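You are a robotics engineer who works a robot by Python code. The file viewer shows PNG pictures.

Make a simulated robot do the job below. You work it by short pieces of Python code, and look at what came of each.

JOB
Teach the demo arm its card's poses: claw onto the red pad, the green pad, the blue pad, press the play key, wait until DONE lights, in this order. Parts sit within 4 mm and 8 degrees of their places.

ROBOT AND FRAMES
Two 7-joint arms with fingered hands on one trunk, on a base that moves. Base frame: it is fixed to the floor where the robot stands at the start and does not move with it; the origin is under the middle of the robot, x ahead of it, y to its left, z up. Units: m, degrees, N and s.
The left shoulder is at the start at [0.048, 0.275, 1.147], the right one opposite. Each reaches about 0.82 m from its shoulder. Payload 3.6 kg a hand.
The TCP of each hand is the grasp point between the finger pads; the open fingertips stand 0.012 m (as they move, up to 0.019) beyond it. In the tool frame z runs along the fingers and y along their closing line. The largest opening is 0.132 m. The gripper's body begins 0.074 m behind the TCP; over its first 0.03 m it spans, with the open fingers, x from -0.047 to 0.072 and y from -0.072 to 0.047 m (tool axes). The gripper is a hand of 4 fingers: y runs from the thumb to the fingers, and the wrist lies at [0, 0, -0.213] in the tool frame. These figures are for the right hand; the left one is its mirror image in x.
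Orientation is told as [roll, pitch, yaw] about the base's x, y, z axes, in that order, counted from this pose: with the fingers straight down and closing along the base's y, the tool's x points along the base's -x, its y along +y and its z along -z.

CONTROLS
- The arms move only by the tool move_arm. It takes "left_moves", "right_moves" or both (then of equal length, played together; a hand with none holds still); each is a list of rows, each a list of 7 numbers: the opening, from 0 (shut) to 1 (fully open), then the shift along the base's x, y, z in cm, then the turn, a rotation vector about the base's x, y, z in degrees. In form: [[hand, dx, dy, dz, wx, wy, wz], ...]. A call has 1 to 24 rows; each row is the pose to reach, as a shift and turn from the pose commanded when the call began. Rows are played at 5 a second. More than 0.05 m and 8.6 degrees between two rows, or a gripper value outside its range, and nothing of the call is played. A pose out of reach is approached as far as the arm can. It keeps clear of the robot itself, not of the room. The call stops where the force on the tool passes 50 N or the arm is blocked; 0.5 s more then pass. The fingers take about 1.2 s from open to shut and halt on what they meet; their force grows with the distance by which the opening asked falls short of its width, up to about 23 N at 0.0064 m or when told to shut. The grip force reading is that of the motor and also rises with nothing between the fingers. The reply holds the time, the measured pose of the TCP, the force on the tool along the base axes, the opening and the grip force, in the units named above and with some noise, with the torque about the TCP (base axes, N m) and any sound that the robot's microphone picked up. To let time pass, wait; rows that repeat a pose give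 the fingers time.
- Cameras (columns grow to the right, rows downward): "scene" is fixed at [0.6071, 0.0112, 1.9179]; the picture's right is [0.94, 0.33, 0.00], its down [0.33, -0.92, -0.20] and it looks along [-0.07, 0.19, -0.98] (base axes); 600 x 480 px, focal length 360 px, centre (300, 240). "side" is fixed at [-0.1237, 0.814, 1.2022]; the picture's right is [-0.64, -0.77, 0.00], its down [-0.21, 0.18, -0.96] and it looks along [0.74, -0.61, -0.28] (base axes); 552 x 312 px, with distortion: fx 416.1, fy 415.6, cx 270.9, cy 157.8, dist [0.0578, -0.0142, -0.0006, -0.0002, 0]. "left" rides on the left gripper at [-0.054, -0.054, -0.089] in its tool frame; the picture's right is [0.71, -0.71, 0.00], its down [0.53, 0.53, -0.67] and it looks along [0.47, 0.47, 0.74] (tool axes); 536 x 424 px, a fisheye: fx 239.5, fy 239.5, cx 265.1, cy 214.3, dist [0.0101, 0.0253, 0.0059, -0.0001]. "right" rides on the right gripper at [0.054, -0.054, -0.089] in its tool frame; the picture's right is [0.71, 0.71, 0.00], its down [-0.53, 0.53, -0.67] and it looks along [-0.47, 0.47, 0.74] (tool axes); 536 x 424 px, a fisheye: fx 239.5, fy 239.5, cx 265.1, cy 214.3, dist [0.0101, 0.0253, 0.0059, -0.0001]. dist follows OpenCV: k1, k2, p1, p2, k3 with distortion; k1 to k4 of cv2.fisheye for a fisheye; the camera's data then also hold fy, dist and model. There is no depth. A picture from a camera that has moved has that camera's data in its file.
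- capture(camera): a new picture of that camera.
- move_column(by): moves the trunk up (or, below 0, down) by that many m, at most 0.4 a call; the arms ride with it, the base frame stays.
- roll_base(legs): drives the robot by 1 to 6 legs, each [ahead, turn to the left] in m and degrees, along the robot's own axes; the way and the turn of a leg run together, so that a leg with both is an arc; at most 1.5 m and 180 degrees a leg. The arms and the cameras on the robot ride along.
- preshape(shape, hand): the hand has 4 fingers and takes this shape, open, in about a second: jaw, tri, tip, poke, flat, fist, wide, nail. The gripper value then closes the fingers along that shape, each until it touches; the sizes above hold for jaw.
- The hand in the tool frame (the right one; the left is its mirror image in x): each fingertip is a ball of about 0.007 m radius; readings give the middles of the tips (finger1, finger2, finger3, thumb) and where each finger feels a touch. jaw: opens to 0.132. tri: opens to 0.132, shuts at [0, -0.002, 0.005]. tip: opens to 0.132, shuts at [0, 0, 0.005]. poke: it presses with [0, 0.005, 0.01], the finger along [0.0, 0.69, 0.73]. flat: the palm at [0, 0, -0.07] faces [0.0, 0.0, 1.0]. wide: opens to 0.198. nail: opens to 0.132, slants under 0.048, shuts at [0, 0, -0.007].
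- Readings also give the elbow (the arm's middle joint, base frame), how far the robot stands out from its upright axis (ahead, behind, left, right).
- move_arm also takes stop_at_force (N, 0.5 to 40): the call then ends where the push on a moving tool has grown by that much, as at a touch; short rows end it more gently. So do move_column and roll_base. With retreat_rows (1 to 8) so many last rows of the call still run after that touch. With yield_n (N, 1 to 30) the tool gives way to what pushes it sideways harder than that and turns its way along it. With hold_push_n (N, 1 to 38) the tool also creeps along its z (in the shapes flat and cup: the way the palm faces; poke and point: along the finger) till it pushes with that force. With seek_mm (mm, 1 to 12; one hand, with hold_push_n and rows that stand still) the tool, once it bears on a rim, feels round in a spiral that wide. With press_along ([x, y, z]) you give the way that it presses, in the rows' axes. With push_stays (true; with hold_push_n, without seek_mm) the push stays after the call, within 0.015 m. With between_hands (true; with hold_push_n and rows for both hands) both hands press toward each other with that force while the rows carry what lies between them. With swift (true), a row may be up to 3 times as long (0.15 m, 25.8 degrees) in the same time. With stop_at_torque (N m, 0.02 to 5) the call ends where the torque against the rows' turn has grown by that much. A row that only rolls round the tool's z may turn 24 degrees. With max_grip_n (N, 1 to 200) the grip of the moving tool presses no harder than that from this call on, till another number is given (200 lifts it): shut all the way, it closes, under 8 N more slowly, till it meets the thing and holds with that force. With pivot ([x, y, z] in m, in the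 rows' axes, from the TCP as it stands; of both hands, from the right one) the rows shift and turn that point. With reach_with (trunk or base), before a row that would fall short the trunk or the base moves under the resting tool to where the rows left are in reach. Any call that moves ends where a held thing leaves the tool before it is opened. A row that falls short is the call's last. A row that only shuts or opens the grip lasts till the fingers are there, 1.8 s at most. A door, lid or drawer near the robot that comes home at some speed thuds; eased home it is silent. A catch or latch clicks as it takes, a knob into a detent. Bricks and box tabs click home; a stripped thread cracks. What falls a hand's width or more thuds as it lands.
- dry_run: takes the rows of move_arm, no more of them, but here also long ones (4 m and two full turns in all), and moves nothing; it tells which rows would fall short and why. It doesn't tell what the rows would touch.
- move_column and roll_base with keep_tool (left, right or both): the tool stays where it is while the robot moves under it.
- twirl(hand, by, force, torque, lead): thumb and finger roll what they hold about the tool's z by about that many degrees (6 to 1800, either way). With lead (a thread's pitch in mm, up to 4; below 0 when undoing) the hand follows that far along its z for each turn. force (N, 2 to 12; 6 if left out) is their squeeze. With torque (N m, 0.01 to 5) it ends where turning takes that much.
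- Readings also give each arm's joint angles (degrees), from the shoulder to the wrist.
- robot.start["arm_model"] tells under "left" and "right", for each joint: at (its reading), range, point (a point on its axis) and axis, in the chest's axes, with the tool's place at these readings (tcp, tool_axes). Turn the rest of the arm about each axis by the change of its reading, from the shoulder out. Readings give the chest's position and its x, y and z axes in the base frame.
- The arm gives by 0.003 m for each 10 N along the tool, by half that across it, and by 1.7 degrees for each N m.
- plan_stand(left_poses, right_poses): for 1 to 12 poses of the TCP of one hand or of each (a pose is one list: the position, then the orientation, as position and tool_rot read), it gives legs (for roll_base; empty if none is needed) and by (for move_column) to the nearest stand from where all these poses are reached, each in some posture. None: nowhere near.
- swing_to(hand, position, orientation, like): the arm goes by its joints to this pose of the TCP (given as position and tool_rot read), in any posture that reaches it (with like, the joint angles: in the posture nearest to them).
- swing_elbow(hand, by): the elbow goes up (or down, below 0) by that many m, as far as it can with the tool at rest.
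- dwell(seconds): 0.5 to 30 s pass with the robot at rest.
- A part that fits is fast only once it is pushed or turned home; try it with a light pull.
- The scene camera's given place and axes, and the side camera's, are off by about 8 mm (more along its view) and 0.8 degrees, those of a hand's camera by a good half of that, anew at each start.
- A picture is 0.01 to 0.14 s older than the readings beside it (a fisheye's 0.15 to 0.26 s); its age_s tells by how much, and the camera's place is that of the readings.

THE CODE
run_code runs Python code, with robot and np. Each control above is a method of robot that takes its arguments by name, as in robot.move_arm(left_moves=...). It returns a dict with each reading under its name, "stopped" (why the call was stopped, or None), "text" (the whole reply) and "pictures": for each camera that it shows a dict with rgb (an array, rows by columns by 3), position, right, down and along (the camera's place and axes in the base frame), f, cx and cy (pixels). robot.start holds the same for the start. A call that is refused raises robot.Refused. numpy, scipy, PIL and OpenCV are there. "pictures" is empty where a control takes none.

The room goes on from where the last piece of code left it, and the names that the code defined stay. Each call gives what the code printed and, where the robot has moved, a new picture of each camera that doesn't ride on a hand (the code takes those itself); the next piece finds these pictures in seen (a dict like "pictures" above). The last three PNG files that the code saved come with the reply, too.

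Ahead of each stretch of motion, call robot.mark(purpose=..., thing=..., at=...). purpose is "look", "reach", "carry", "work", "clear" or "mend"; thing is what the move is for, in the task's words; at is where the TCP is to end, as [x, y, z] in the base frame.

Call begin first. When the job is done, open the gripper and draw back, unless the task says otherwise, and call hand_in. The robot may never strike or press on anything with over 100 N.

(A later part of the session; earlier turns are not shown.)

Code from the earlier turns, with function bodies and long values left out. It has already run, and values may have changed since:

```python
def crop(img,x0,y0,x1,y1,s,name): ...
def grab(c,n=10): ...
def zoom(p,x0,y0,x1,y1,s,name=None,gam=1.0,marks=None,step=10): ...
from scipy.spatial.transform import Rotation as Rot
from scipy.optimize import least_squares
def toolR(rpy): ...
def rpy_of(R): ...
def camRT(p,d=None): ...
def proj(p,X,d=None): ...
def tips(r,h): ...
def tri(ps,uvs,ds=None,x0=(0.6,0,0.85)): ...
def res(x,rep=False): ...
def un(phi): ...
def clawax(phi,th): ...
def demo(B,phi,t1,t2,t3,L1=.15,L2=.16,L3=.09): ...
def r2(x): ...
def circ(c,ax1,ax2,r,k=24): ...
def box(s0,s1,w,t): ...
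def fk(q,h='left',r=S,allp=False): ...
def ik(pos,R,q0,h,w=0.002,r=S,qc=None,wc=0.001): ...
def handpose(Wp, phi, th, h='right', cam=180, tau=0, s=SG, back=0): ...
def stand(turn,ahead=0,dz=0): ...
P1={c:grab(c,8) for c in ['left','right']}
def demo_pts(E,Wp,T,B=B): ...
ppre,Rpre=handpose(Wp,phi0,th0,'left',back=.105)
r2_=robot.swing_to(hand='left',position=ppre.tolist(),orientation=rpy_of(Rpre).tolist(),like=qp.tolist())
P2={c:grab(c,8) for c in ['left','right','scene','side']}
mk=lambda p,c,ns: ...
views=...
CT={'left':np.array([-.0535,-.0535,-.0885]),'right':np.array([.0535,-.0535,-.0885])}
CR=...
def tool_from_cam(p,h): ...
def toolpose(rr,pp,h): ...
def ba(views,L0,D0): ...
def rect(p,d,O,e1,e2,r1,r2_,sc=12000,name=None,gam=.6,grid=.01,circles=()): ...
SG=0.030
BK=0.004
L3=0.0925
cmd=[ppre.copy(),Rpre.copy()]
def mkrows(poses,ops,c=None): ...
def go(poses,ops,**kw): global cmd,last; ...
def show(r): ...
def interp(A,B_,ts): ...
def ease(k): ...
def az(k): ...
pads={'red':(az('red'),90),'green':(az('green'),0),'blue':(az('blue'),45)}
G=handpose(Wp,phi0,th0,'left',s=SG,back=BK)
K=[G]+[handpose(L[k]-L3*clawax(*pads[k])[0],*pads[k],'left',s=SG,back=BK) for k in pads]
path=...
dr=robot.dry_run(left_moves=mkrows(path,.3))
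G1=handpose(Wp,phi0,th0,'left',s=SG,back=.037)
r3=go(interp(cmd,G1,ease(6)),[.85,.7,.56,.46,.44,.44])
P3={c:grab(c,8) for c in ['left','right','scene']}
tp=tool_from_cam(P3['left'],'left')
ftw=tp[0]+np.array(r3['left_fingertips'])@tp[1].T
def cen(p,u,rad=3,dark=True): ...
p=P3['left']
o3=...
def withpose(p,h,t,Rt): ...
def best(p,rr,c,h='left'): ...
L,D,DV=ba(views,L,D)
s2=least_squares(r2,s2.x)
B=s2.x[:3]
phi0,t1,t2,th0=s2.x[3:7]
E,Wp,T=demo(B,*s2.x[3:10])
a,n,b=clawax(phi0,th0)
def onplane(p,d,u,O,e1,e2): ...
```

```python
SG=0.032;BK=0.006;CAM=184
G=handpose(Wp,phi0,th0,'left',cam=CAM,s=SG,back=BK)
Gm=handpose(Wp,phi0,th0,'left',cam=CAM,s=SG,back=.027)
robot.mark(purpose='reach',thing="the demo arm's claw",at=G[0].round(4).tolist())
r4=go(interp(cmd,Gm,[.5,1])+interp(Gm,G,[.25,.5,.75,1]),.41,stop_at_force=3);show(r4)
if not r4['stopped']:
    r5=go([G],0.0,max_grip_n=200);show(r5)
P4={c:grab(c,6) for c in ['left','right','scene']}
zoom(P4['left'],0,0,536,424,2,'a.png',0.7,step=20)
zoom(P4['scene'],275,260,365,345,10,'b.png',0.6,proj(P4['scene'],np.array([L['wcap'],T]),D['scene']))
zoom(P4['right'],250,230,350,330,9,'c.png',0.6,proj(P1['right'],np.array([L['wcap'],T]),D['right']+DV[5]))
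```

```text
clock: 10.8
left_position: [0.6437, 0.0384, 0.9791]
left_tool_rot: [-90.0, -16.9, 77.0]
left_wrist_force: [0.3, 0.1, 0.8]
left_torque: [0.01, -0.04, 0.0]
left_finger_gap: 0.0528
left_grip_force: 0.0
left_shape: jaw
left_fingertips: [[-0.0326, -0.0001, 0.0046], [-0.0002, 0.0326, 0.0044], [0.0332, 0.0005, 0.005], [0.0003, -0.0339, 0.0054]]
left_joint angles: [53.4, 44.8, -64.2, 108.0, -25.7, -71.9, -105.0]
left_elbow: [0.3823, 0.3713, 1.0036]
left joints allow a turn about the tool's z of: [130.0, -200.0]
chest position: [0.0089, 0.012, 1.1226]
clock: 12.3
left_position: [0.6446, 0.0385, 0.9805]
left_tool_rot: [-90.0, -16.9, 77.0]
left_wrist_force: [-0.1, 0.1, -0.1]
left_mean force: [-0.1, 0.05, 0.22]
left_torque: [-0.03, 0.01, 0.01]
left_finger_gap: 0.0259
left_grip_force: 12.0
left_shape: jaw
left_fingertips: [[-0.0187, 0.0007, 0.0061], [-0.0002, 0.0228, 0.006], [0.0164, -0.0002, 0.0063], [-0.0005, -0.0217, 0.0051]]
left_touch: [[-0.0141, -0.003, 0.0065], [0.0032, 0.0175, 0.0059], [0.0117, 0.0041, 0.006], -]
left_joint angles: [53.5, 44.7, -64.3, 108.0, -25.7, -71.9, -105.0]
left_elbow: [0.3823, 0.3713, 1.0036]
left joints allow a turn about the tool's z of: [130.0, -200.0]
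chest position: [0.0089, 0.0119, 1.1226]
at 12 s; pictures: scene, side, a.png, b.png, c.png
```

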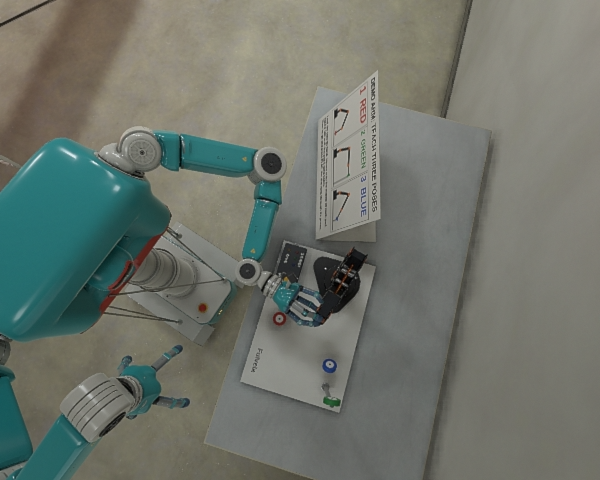

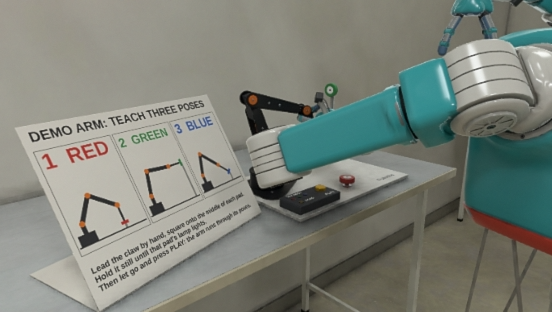

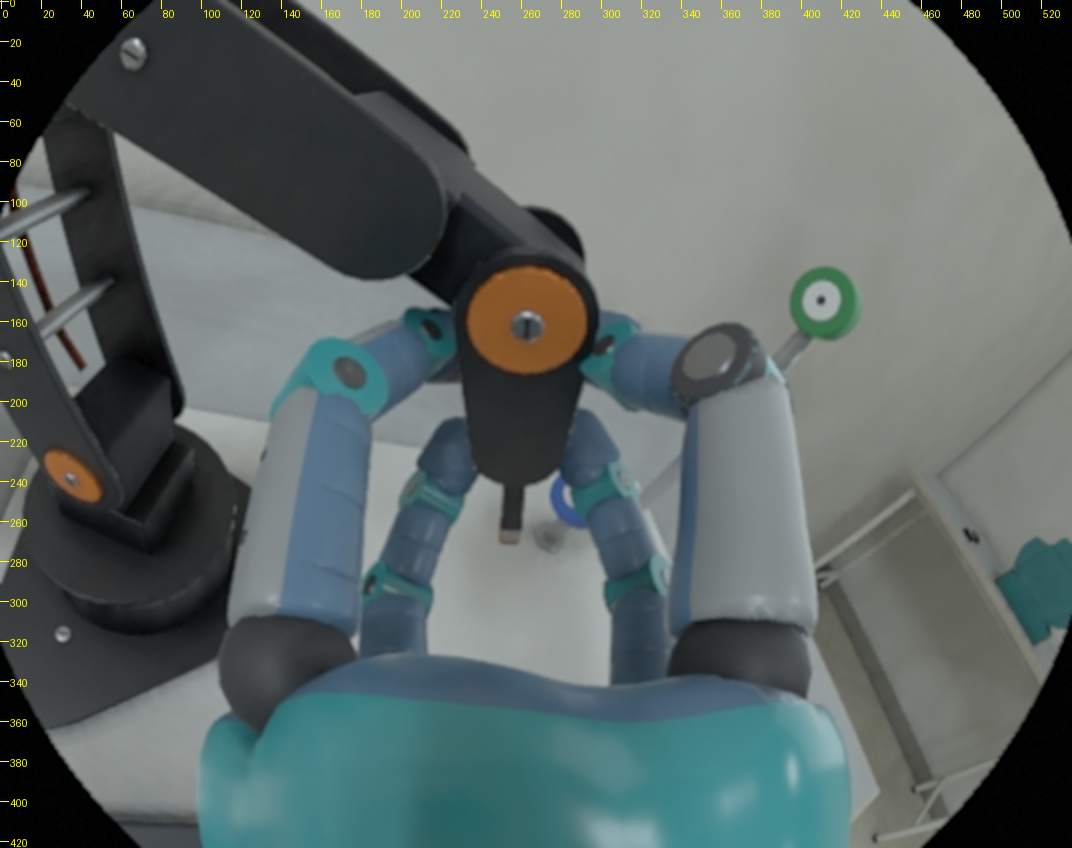

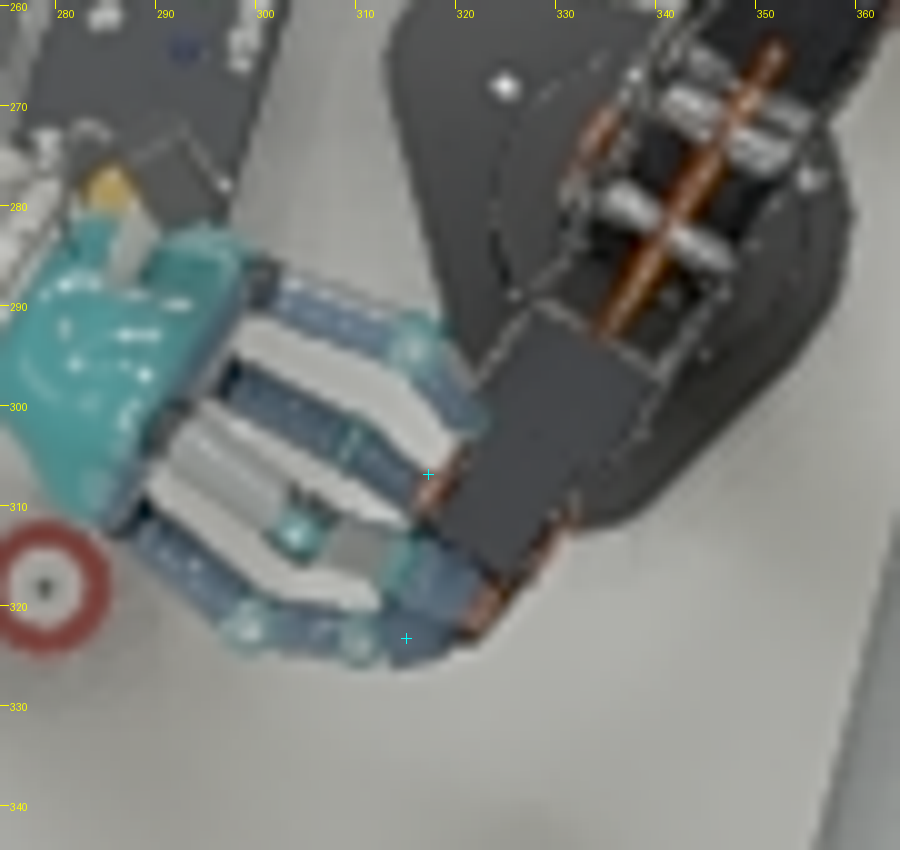

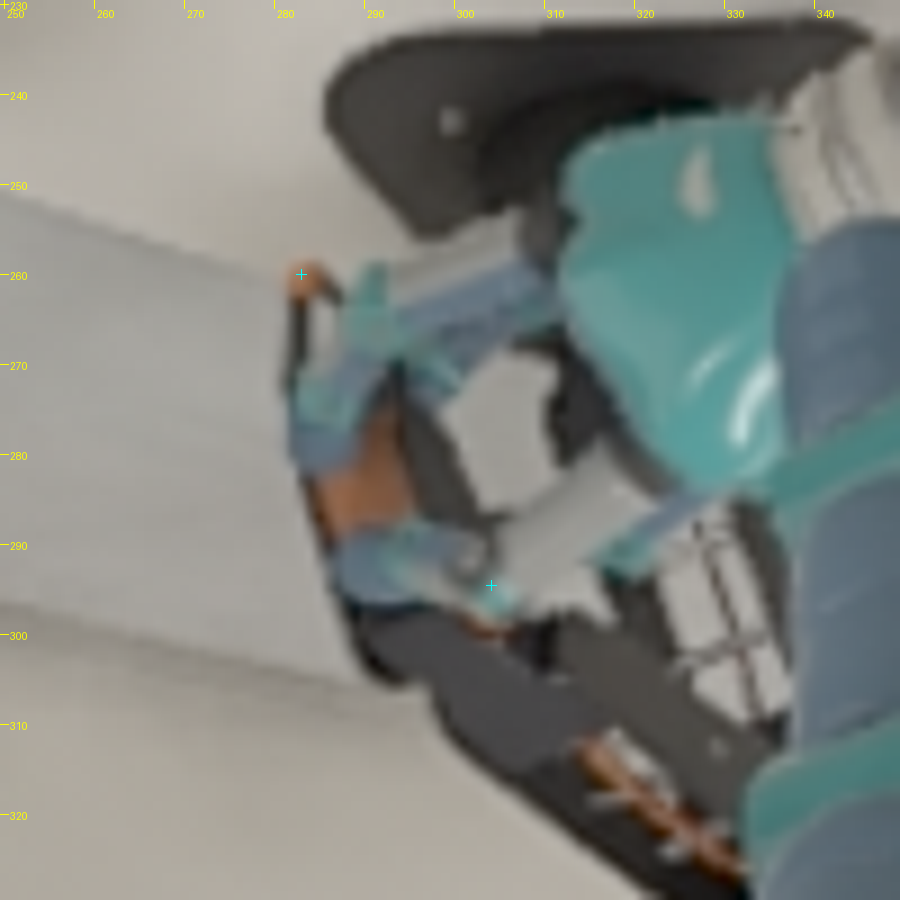

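```python
r6=robot.dwell(seconds=0.5);show(r6)
P5={c:grab(c,6) for c in ['left']}
# claw in the tool frame, from the hand camera
def toolcam(p): return withpose(p,'left',np.zeros(3),np.eye(3))
An=G[1].T@np.array([a,n,b]).T;Wn=G[1].T@(Wp-G[0]);print(An,Wn)
rect(toolcam(P5['left']),D['left'],Wn-0.016*An[:,1],An[:,2],An[:,0],(-.04,.04),(-.03,.09),sc=10000,name='a.png')
rect(toolcam(P5['left']),D['left'],Wn,An[:,2],An[:,0],(-.02,.02),(.065,.11),sc=20000,name='b.png',grid=.005)
```

```text
clock: 12.8
left_position: [0.645, 0.0381, 0.9785]
left_tool_rot: [-89.7, -16.9, 77.0]
left_wrist_force: [1.5, 0.0, 0.3]
left_mean force: [0.66, 0.02, -0.15]
left_torque: [0.05, 0.03, 0.01]
left_finger_gap: 0.0251
left_grip_force: 16.1
left_shape: jaw
left_fingertips: [[-0.0164, -0.0002, 0.0048], [0.0, 0.0193, 0.0048], [0.0149, 0.0, 0.0056], [-0.0005, -0.0174, 0.0026]]
left_touch: [[-0.0144, -0.0019, 0.0039], [0.0033, 0.0156, 0.005], [0.0109, 0.0028, 0.007], [-0.0029, -0.0169, -0.0003]]
left_joint angles: [53.6, 44.7, -64.2, 107.9, -25.5, -72.0, -105.1]
left_elbow: [0.3859, 0.3674, 1.0041]
chest position: [0.0085, 0.0118, 1.1229]
[[ 0.6561  0.      0.7547]
 [ 0.7547 -0.     -0.6561]
 [-0.      1.     -0.    ]] [-0.021  -0.0242  0.006 ]
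at 13 s; pictures: scene, side, a.png, b.png
```

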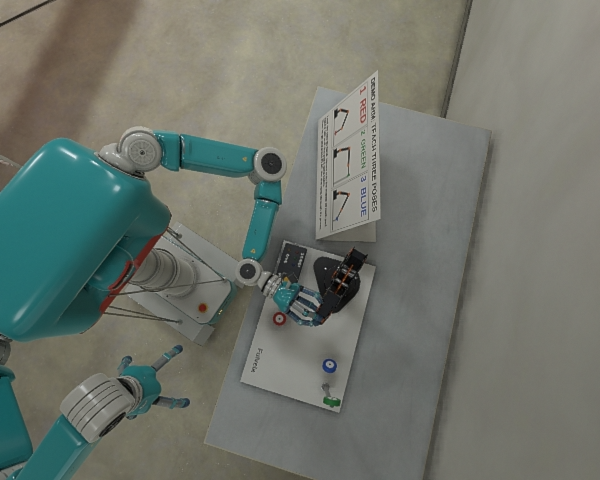

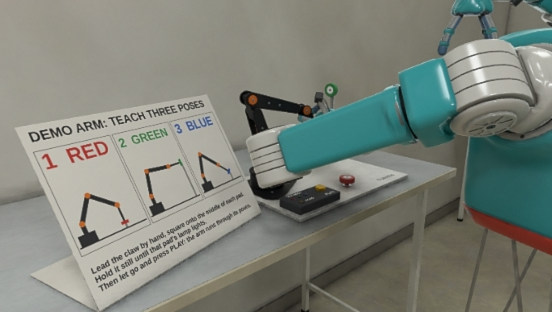

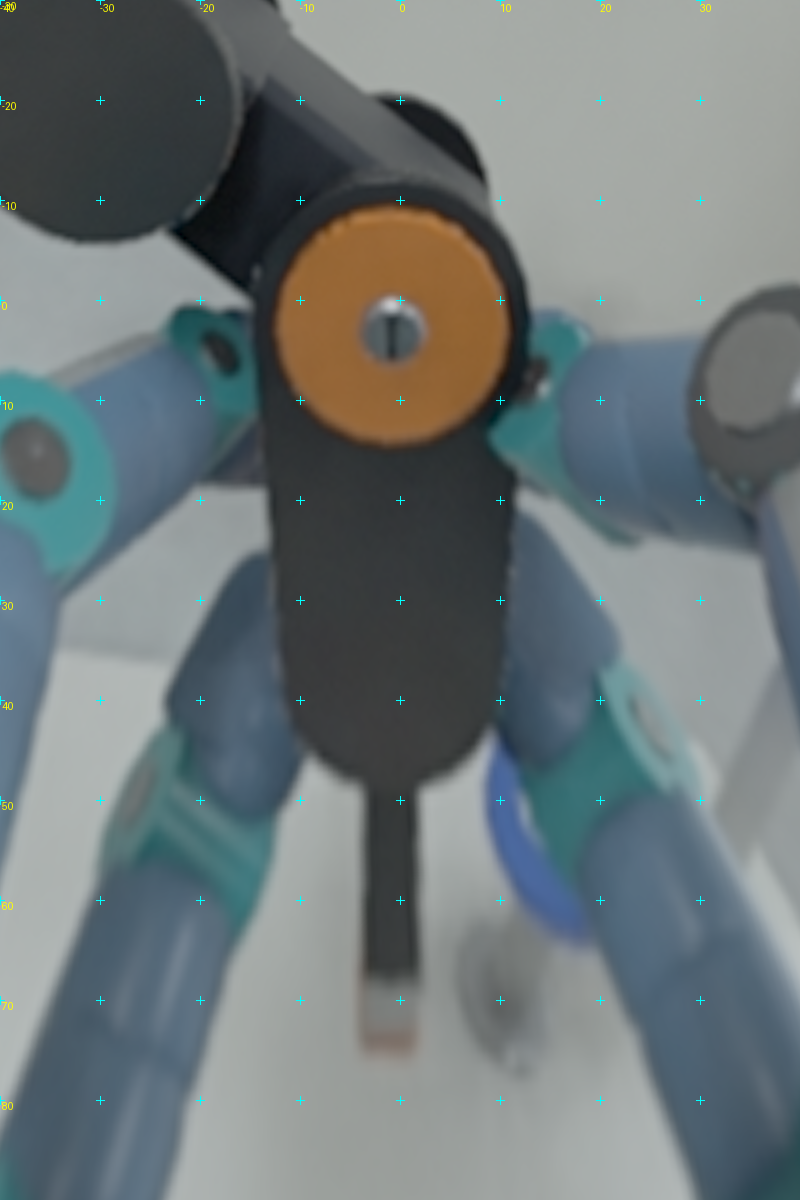

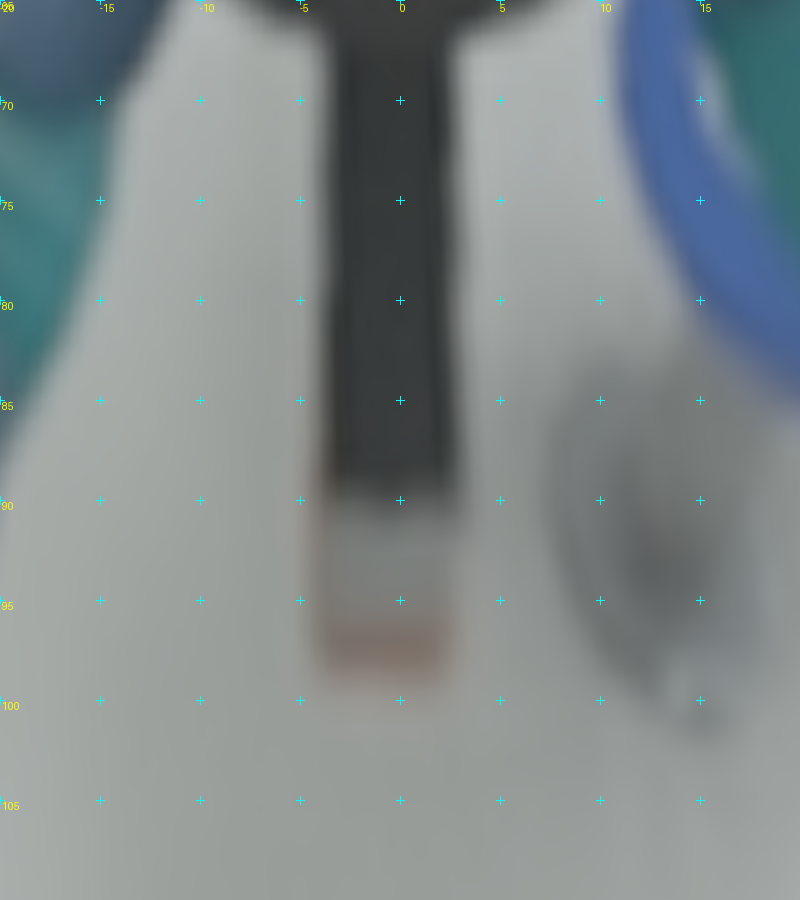

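```python
L1_,L2_=s2.x[7:9];L3=0.092
Ac=An.copy();Wc=Wn+0.001*An[:,0]-0.0008*An[:,2]     # claw axes and wrist axis in the tool frame
def hand_for(W,phi,th):
    R=np.array(clawax(phi,th)).T@Ac.T
    return W-R@Wc,R
def dik(W):
    v=W-B;r=np.hypot(v[0],v[1]);d=np.hypot(r,v[2]);el=np.arctan2(v[2],r)
    t1=-(el+np.arccos((L1_**2+d*d-L2_**2)/(2*L1_*d)));t2=-(el-np.arccos((L2_**2+d*d-L1_**2)/(2*L2_*d)))
    return np.array([np.degrees(np.arctan2(v[1],v[0])),np.degrees(t1),np.degrees(t2)])
def cfg_at(k,gap,off=np.zeros(3)):
    v=L[k]+off-B;phi=np.degrees(np.arctan2(v[1],v[0]));th=pads[k][1]
    W=L[k]+off-(L3+gap)*clawax(phi,th)[0]
    return np.append(dik(W),th)
def hand_cfg(c):
    W=demo(B,*c,L1_,L2_,L3)[1];return hand_for(W,c[0],c[3])
c0=np.append(dik(G[0]+G[1]@Wc),th0);c1=cfg_at('red',.010);c2=cfg_at('red',.025)
print(c0,c2,c1,hand_cfg(c0)[0]-G[0])
def bez(cs,ts):
    out=[]
    for t in ts:
        q=[np.array(c) for c in cs]
        while len(q)>1: q=[(1-t)*q[i]+t*q[i+1] for i in range(len(q)-1)]
        out.append(q[0])
    return out
cs=bez([c0,c2,c1],np.arange(1,19)/18)
for c in cs[::3]: print(c.round(1),round(c[3]-c[2],1),demo(B,*c,L1_,L2_,L3)[2])
poses=[hand_cfg(c) for c in cs]
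robot.mark(purpose='carry',thing="the demo arm's claw onto the red pad",at=hand_cfg(cfg_at('red',0))[0].round(4).tolist())
r7=go(poses,0.0,stop_at_force=15);show(r7)
P6={c:grab(c,6) for c in ['left','right','scene','side']}
zoom(P6['left'],0,0,536,424,2,'a.png',0.7,step=20)
rect(toolcam(P6['left']),D['left'],Wn-0.016*An[:,1],An[:,2],An[:,0],(-.04,.04),(-.03,.1),sc=10000,name='b.png')
zoom(P6['right'],260,170,390,280,9,'c.png',0.6)
```

```text
[-102.8737 -107.7699   14.9569   65.8956] [-129.9312  -61.3251   31.4945   90.    ] [-129.9312  -58.1782   36.1017   90.    ] [ 0.  0. -0.]
[-105.8 -102.7   16.8   68.5] 51.7 [0.6355 0.0073 0.9207]
[-113.6  -89.3   21.7   75.4] 53.7 [ 0.6077 -0.0043  0.9078]
[-119.8  -78.2   26.    81. ] 55.0 [ 0.5828 -0.0091  0.8917]
[-124.6  -69.5   29.6   85.2] 55.6 [ 0.5635 -0.0094  0.8754]
[-127.8  -63.3   32.6   88.1] 55.5 [ 0.5504 -0.0076  0.8613]
[-129.6  -59.4   34.9   89.7] 54.8 [ 0.5436 -0.0058  0.8509]
clock: 19.3
left_position: [0.5378, -0.001, 0.9086]
left_tool_rot: [-90.2, -40.7, 50.4]
left_wrist_force: [1.9, 2.0, 0.9]
left_torque: [0.03, 0.09, 0.01]
left_finger_gap: 0.0247
left_grip_force: 23.1
left_shape: jaw
left_fingertips: [[-0.0164, -0.0002, 0.0048], [-0.0003, 0.018, 0.004], [0.0135, 0.0, 0.0055], [-0.0002, -0.0157, 0.0027]]
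left_touch: [[-0.0144, -0.0026, 0.005], [0.0024, 0.0162, 0.0041], [0.0126, 0.003, 0.0081], [-0.0032, -0.0166, -0.001]]
left_joint angles: [49.1, 51.3, -79.0, 116.1, -45.1, -54.8, -112.6]
left_elbow: [0.3635, 0.4102, 0.9993]
left joints allow a turn about the tool's z of: [110.0, -320.0]
chest position: [0.0084, 0.012, 1.1229]
at 19 s; pictures: scene, side, a.png, b.png, c.png
```

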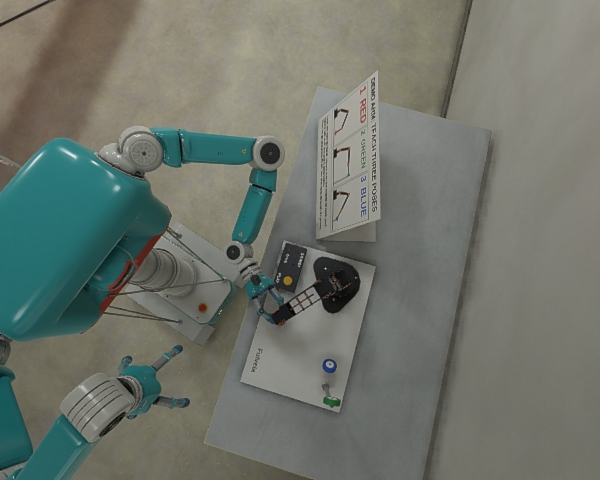

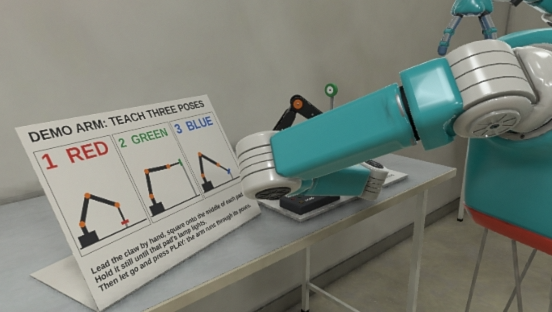

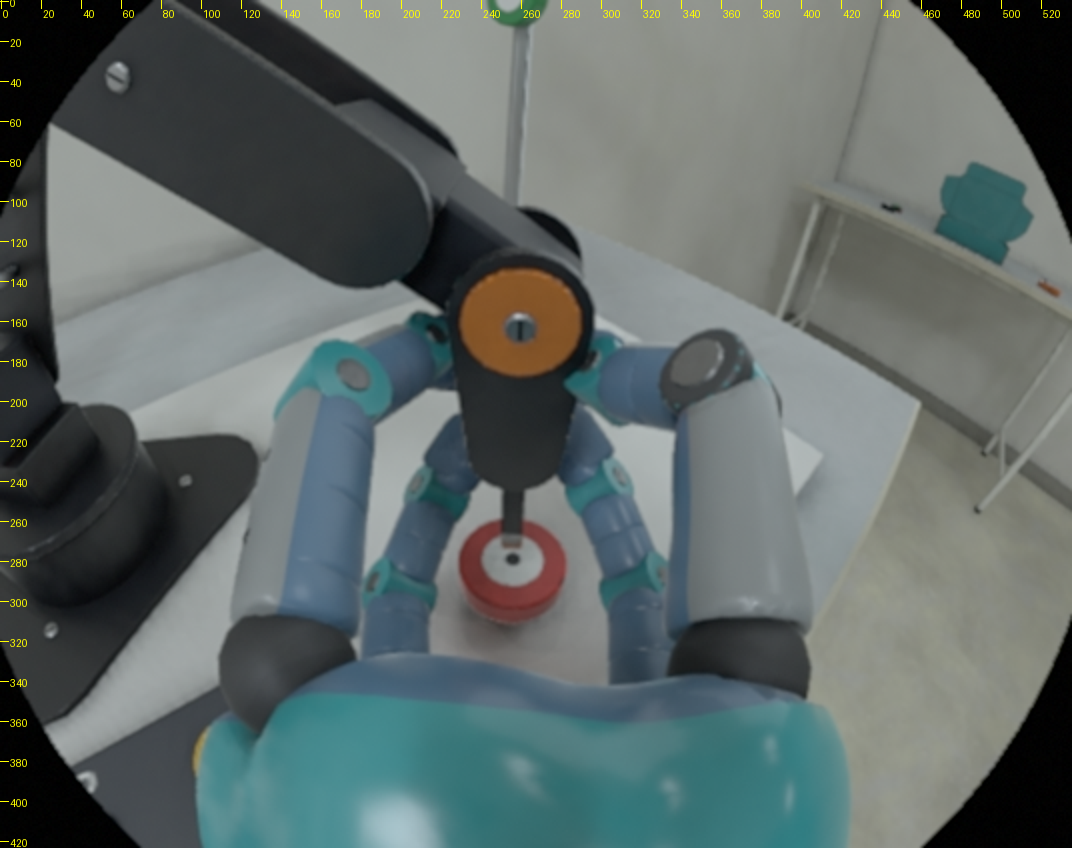

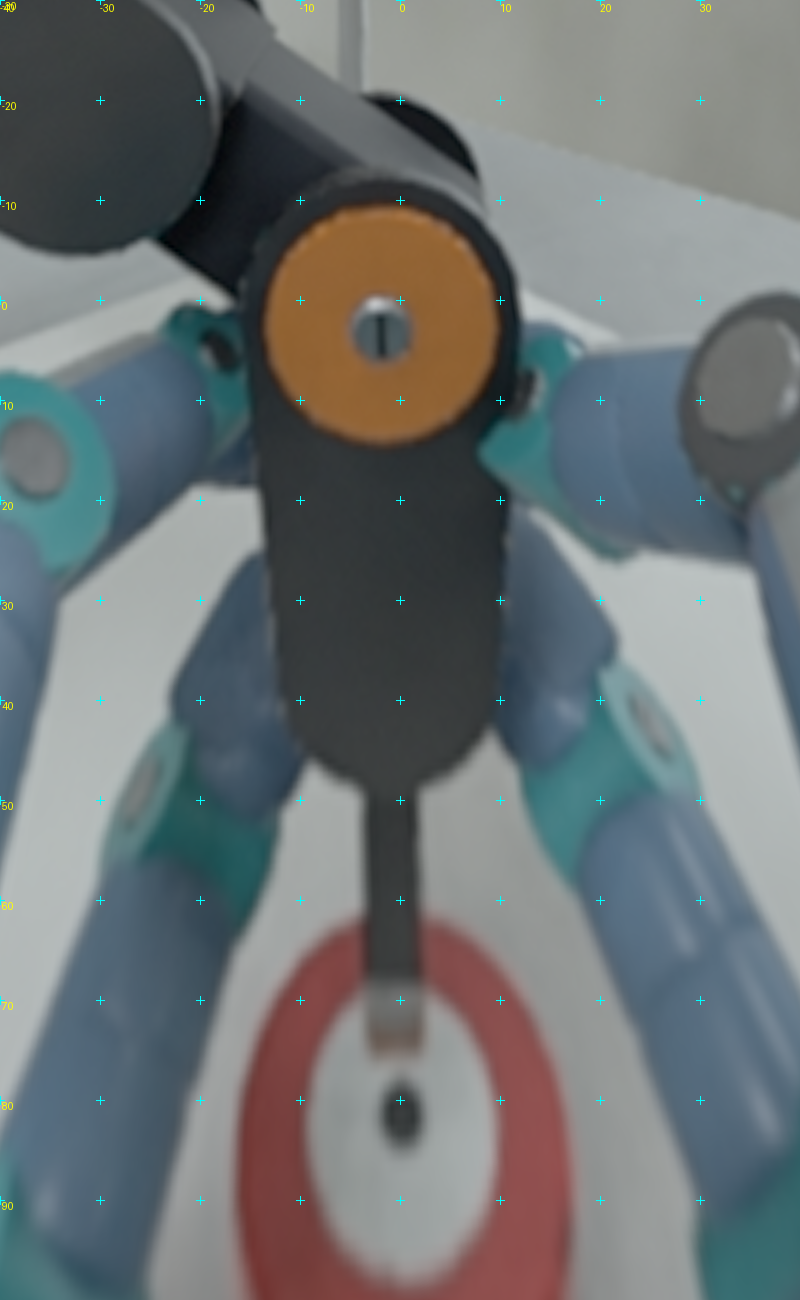

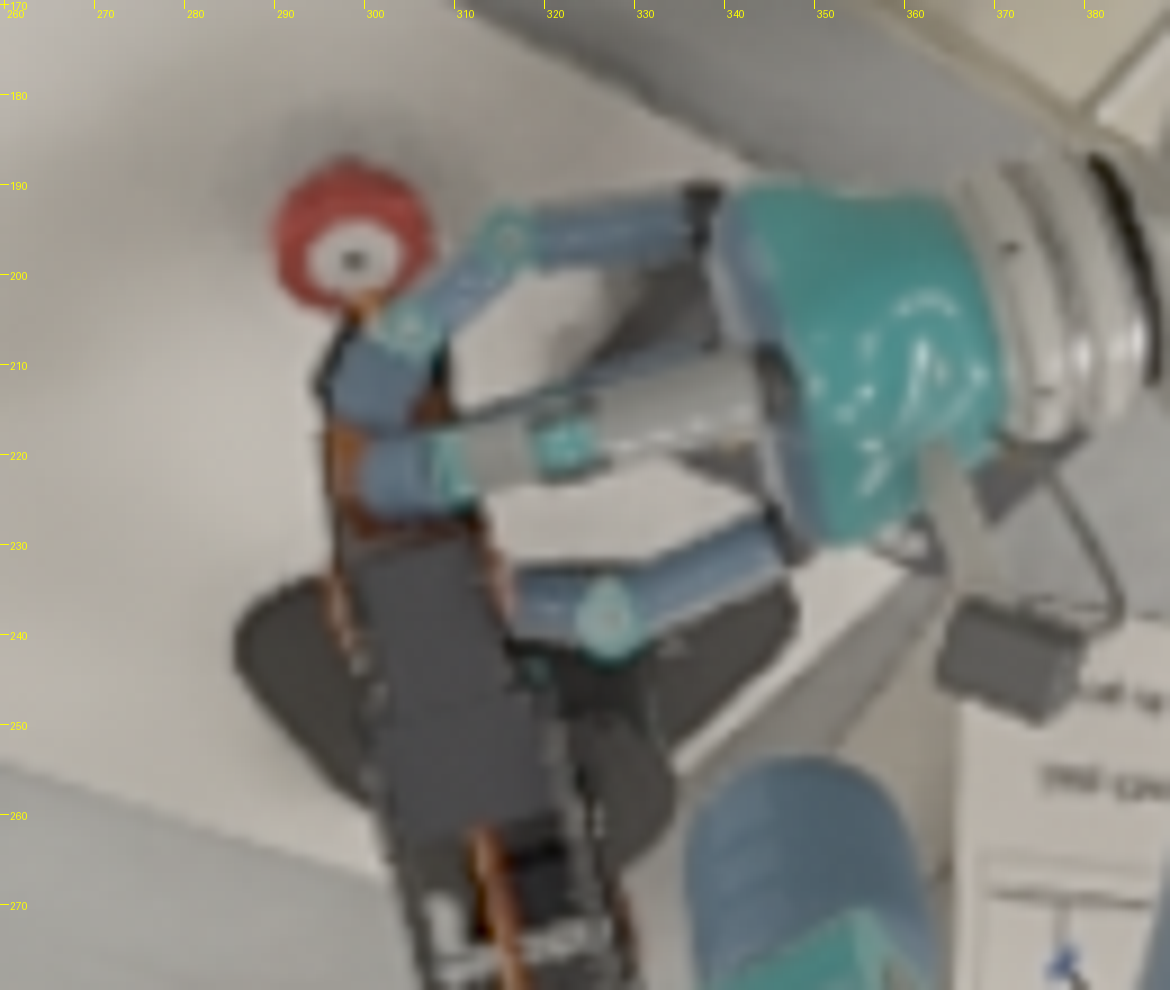

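```python
def lamps(p,c='scene'):
    uv=proj(p,np.array([L[k] for k in ['lr','lg','lb','ld']]),D[c])
    return [np.asarray(p['rgb'],float)[int(round(v))-1:int(round(v))+2,int(round(u))-1:int(round(u))+2].mean((0,1)).round().tolist() for u,v in uv]
print('before',lamps(P6['scene']))
robot.mark(purpose='work',thing="the demo arm's claw onto the red pad",at=hand_cfg(cfg_at('red',0))[0].round(4).tolist())
gaps=[.0075,.005,.003,.002,.001,0,-.001,-.002,-.003,-.004]
r8=go([hand_cfg(cfg_at('red',g)) for g in gaps],0.0,stop_at_force=3.5);show(r8)
r9=robot.dwell(seconds=1.5);show(r9)
P7={c:grab(c,4) for c in ['left','right','scene']}
print('after',lamps(P7['scene']))
rect(toolcam(P7['left']),D['left'],Wn-0.016*An[:,1],An[:,2],An[:,0],(-.04,.04),(-.03,.1),sc=8000,name='a.png')
zoom(P7['right'],260,170,390,280,7,'b.png',0.6)
zoom(P7['scene'],240,230,340,340,8,'c.png',0.8)
```

```text
before [[53.0, 43.0, 43.0], [41.0, 51.0, 45.0], [37.0, 40.0, 52.0], [55.0, 52.0, 45.0]]
STOPPED stopped in row 10 (left hand): the force on the tool changed by as much as was asked; the commanded pose now lies on the row's line, as far along as the tool got
clock: 22.1
left_position: [0.5374, -0.0028, 0.8948]
left_tool_rot: [-90.1, -40.8, 50.3]
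left_wrist_force: [0.1, 2.9, 3.6]
left_torque: [0.02, -0.01, -0.03]
left_finger_gap: 0.0247
left_grip_force: 23.0
left_shape: jaw
left_fingertips: [[-0.0164, -0.0002, 0.0048], [-0.0003, 0.018, 0.004], [0.0135, 0.0, 0.0055], [-0.0002, -0.0157, 0.0027]]
left_touch: [[-0.0134, -0.0019, 0.0051], [0.0017, 0.0167, 0.0041], [0.0126, 0.0028, 0.0083], [-0.0034, -0.0147, -0.0005]]
left_joint angles: [48.8, 50.3, -80.6, 114.2, -47.4, -55.0, -110.6]
left_elbow: [0.3645, 0.4055, 0.994]
left joints allow a turn about the tool's z of: [110.0, -340.0]
chest position: [0.0082, 0.0125, 1.1234]
stopped in row 10 (left hand): the force on the tool changed by as much as was asked; the commanded pose now lies on the row's line, as far along as the tool got
clock: 23.6
left_position: [0.5374, -0.0028, 0.8948]
left_tool_rot: [-90.1, -40.8, 50.3]
left_wrist_force: [0.8, 2.0, 3.9]
left_mean force: [0.65, 1.68, 3.51]
left_torque: [0.01, -0.03, -0.03]
left_finger_gap: 0.0241
left_grip_force: 23.2
left_shape: jaw
left_fingertips: [[-0.0164, -0.0002, 0.0048], [-0.0003, 0.018, 0.004], [0.0135, 0.0, 0.0055], [-0.0002, -0.0157, 0.0027]]
left_touch: [[-0.0143, -0.0017, 0.0056], [0.0013, 0.0162, 0.0034], [0.0117, 0.0036, 0.0077], [-0.0029, -0.0148, 0.0]]
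left_joint angles: [48.7, 50.3, -80.6, 114.2, -47.5, -55.0, -110.6]
left_elbow: [0.3645, 0.4055, 0.994]
chest position: [0.0083, 0.0125, 1.1234]
after [[233.0, 217.0, 212.0], [50.0, 52.0, 45.0], [38.0, 40.0, 52.0], [58.0, 52.0, 45.0]]
at 24 s; pictures: scene, side, a.png, b.png, c.png
```

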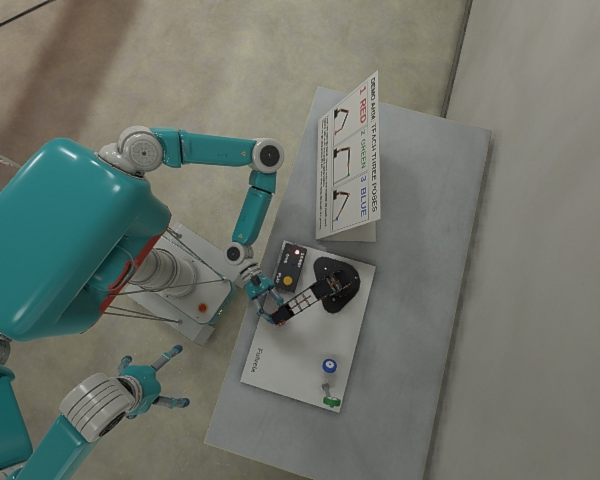

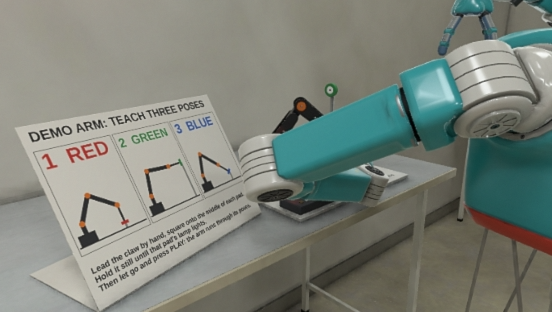

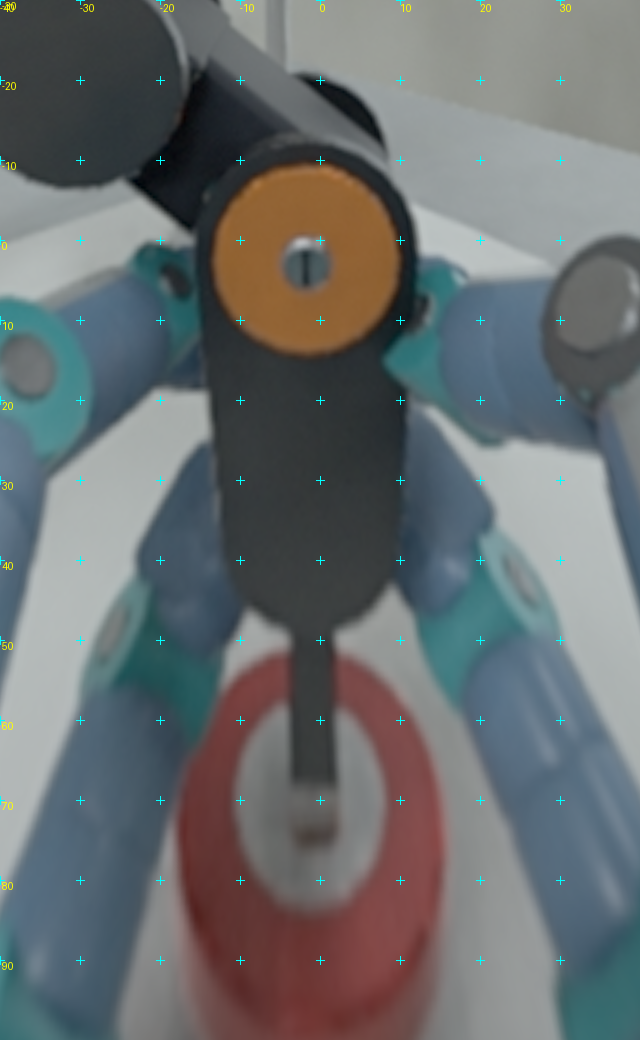

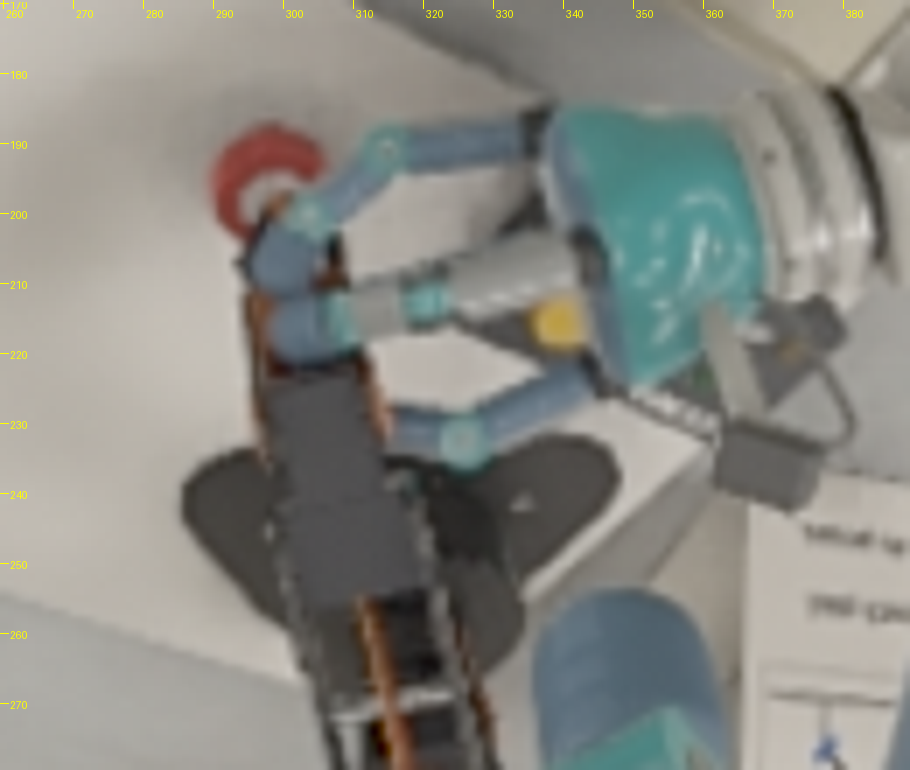

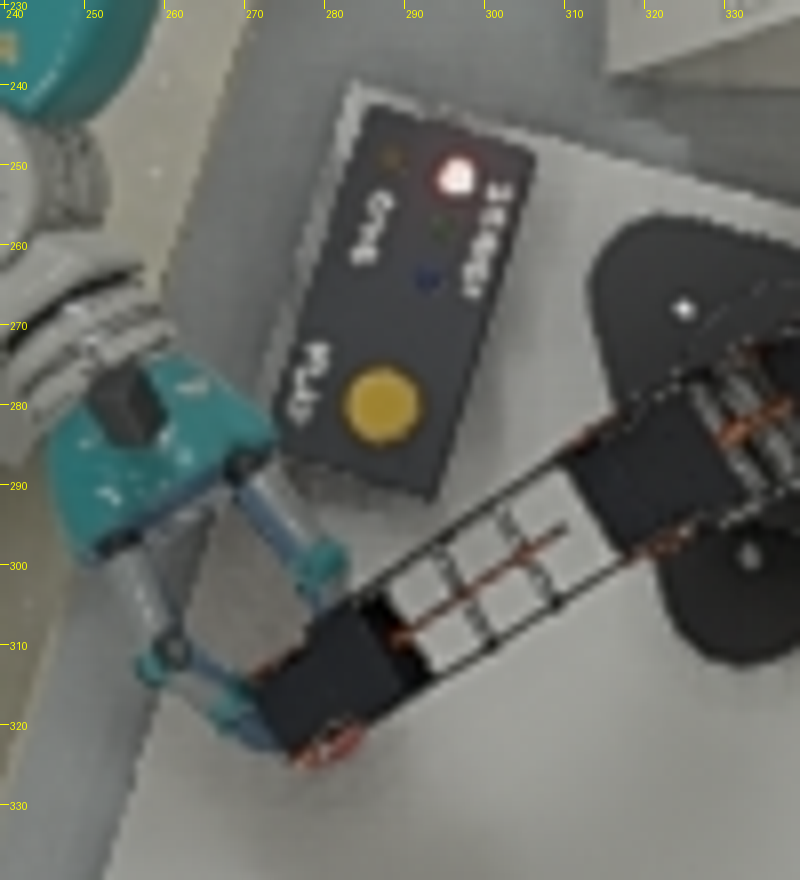

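```python
cmd=list(hand_cfg(cfg_at('red',-.003)));print(cmd[0])
def check(poses,c=None):
    c=c or cmd;pp=[tuple(c)]+poses
    return max(np.linalg.norm(q[0]-p[0]) for p,q in zip(pp,pp[1:])),max(np.degrees(Rot.from_matrix(q[1]@p[1].T).magnitude()) for p,q in zip(pp,pp[1:]))
ts=0.7*ease(24)+0.3*np.arange(1,25)/24
cs=bez([cfg_at('red',-.003),cfg_at('red',.05),cfg_at('green',.055),cfg_at('green',.009)],ts)
for c in cs[1::2]:
    t=demo(B,*c,L1_,L2_,L3)[2];print(c.round(1),round(c[3]-c[2],1),t,round(np.hypot(*(t-B)[:2]),3))
poses=[hand_cfg(c) for c in cs];print(check(poses))
print(robot.dry_run(left_moves=mkrows(poses,0.))['text'])
robot.mark(purpose='carry',thing="the demo arm's claw onto the green pad",at=hand_cfg(cfg_at('green',-.002))[0].round(4).tolist())
r10=go(poses,0.0);show(r10);print(cmd[0])
P8={c:grab(c,6) for c in ['left','right','scene','side']}
zoom(P8['left'],0,0,536,424,2,'a.png',0.7,step=20)
rect(toolcam(P8['left']),D['left'],Wn-0.016*An[:,1],An[:,2],An[:,0],(-.04,.04),(-.03,.1),sc=8000,name='b.png')
zoom(P8['scene'],290,340,370,420,12,'c.png',0.7,proj(P8['scene'],np.array([L['green'],demo(B,*cs[-1],L1_,L2_,.0882)[2]]),D['scene']))
```

```text
[ 0.5373 -0.0021  0.8945]
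[-129.7  -56.4   38.2   89.6] 51.5 [ 0.5423 -0.0066  0.8394] 0.212
[-128.6  -58.7   35.2   87.6] 52.4 [ 0.5436 -0.0116  0.8494] 0.215
[-125.8  -62.2   31.3   82.5] 51.2 [ 0.5485 -0.0231  0.8638] 0.221
[-120.7  -66.8   26.8   73.3] 46.6 [ 0.5599 -0.0421  0.8834] 0.231
[-113.5  -71.9   21.9   60.3] 38.4 [ 0.581  -0.0662  0.9088] 0.243
[-105.   -76.9   17.3   45. ] 27.7 [ 0.612  -0.0888  0.9395] 0.254
[-96.5 -80.8  13.3  29.7] 16.4 [ 0.648  -0.1036  0.9719] 0.262
[-89.3 -82.8  10.2  16.7] 6.5 [ 0.6809 -0.1098  1.0003] 0.266
[-84.2 -83.    8.1   7.5] -0.6 [ 0.7048 -0.1121  1.0206] 0.27
[-81.4 -81.6   6.9   2.4] -4.6 [ 0.7188 -0.1152  1.0316] 0.275
[-80.3 -79.5   6.4   0.4] -6.0 [ 0.7251 -0.1198  1.0355] 0.28
[-80.1 -77.8   6.2   0. ] -6.2 [ 0.7268 -0.1242  1.0356] 0.285
(np.float64(0.01913499499261971), np.float64(8.937740967786398))
every row is in reach
left fingertips at the last pose, as now bent (base frame): [[0.714, -0.054, 1.024], [0.717, -0.078, 1.024], [0.717, -0.073, 1.047], [0.711, -0.053, 1.047]]
Traceback (most recent call last):
  File "code26", line 13, in <module>
    r10=go(poses,0.0);show(r10);print(cmd[0])
  File "code19", line 10, in go
    last=robot.move_arm(left_moves=mkrows(poses,ops),**kw)
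Refused: row 12 steps farther than a row can; nothing moved
at 24 s; pictures: scene, side
```

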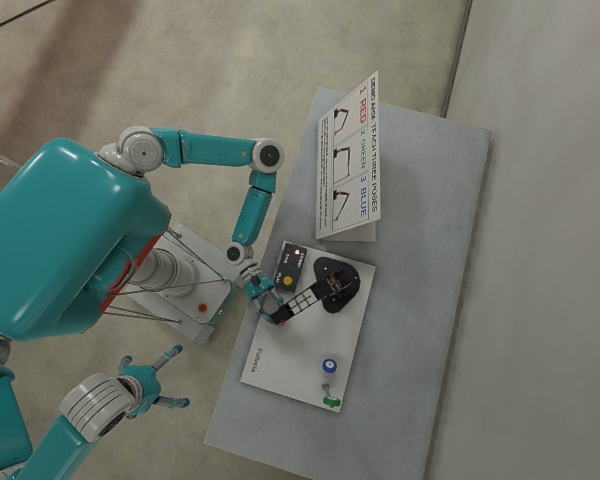

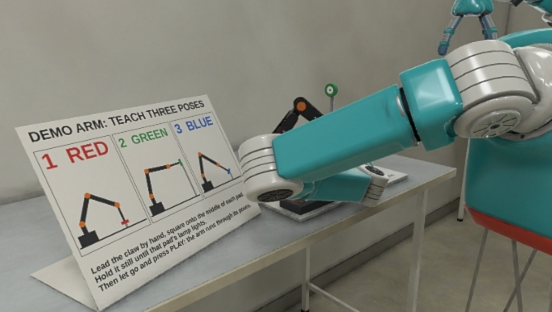

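```python
ts=np.arange(1,25)/24
cs=bez([cfg_at('red',-.003),cfg_at('red',.05),cfg_at('green',.055),cfg_at('green',.009)],ts)
poses=[hand_cfg(c) for c in cs];print(check(poses))
robot.mark(purpose='carry',thing="the demo arm's claw onto the green pad",at=hand_cfg(cfg_at('green',-.002))[0].round(4).tolist())
r10=go(poses,0.0);show(r10);print(cmd[0])
P8={c:grab(c,6) for c in ['left','right','scene','side']}
zoom(P8['left'],0,0,536,424,2,'a.png',0.7,step=20)
rect(toolcam(P8['left']),D['left'],Wn-0.016*An[:,1],An[:,2],An[:,0],(-.04,.04),(-.03,.1),sc=8000,name='b.png')
zoom(P8['scene'],290,340,370,420,12,'c.png',0.7,proj(P8['scene'],np.array([L['green'],demo(B,*cs[-1],L1_,L2_,.0882)[2]]),D['scene']))
```

```text
(np.float64(0.013704977455533599), np.float64(6.415173783436364))
clock: 28.9
left_position: [0.711, -0.061, 1.037]
left_tool_rot: [-89.9, 48.8, 100.3]
left_wrist_force: [-0.8, 4.2, -1.1]
left_torque: [0.02, 0.08, 0.03]
left_finger_gap: 0.0244
left_grip_force: 23.2
left_shape: jaw
left_fingertips: [[-0.0164, -0.0002, 0.0048], [-0.0003, 0.018, 0.004], [0.0141, 0.0004, 0.0045], [-0.0002, -0.0157, 0.0027]]
left_touch: [[-0.0135, -0.0015, 0.0066], [0.0021, 0.0162, 0.0048], [0.0124, 0.0026, 0.008], [-0.0032, -0.0159, -0.0002]]
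left_joint angles: [64.1, 5.2, -40.5, 63.1, -41.5, -77.8, -54.8]
left_elbow: [0.3714, 0.1557, 0.9927]
left joints allow a turn about the tool's z of: [170.0, -170.0]
chest position: [0.0086, 0.0128, 1.1234]
[ 0.7104 -0.0651  1.0364]
at 29 s; pictures: scene, side, a.png, b.png, c.png
```

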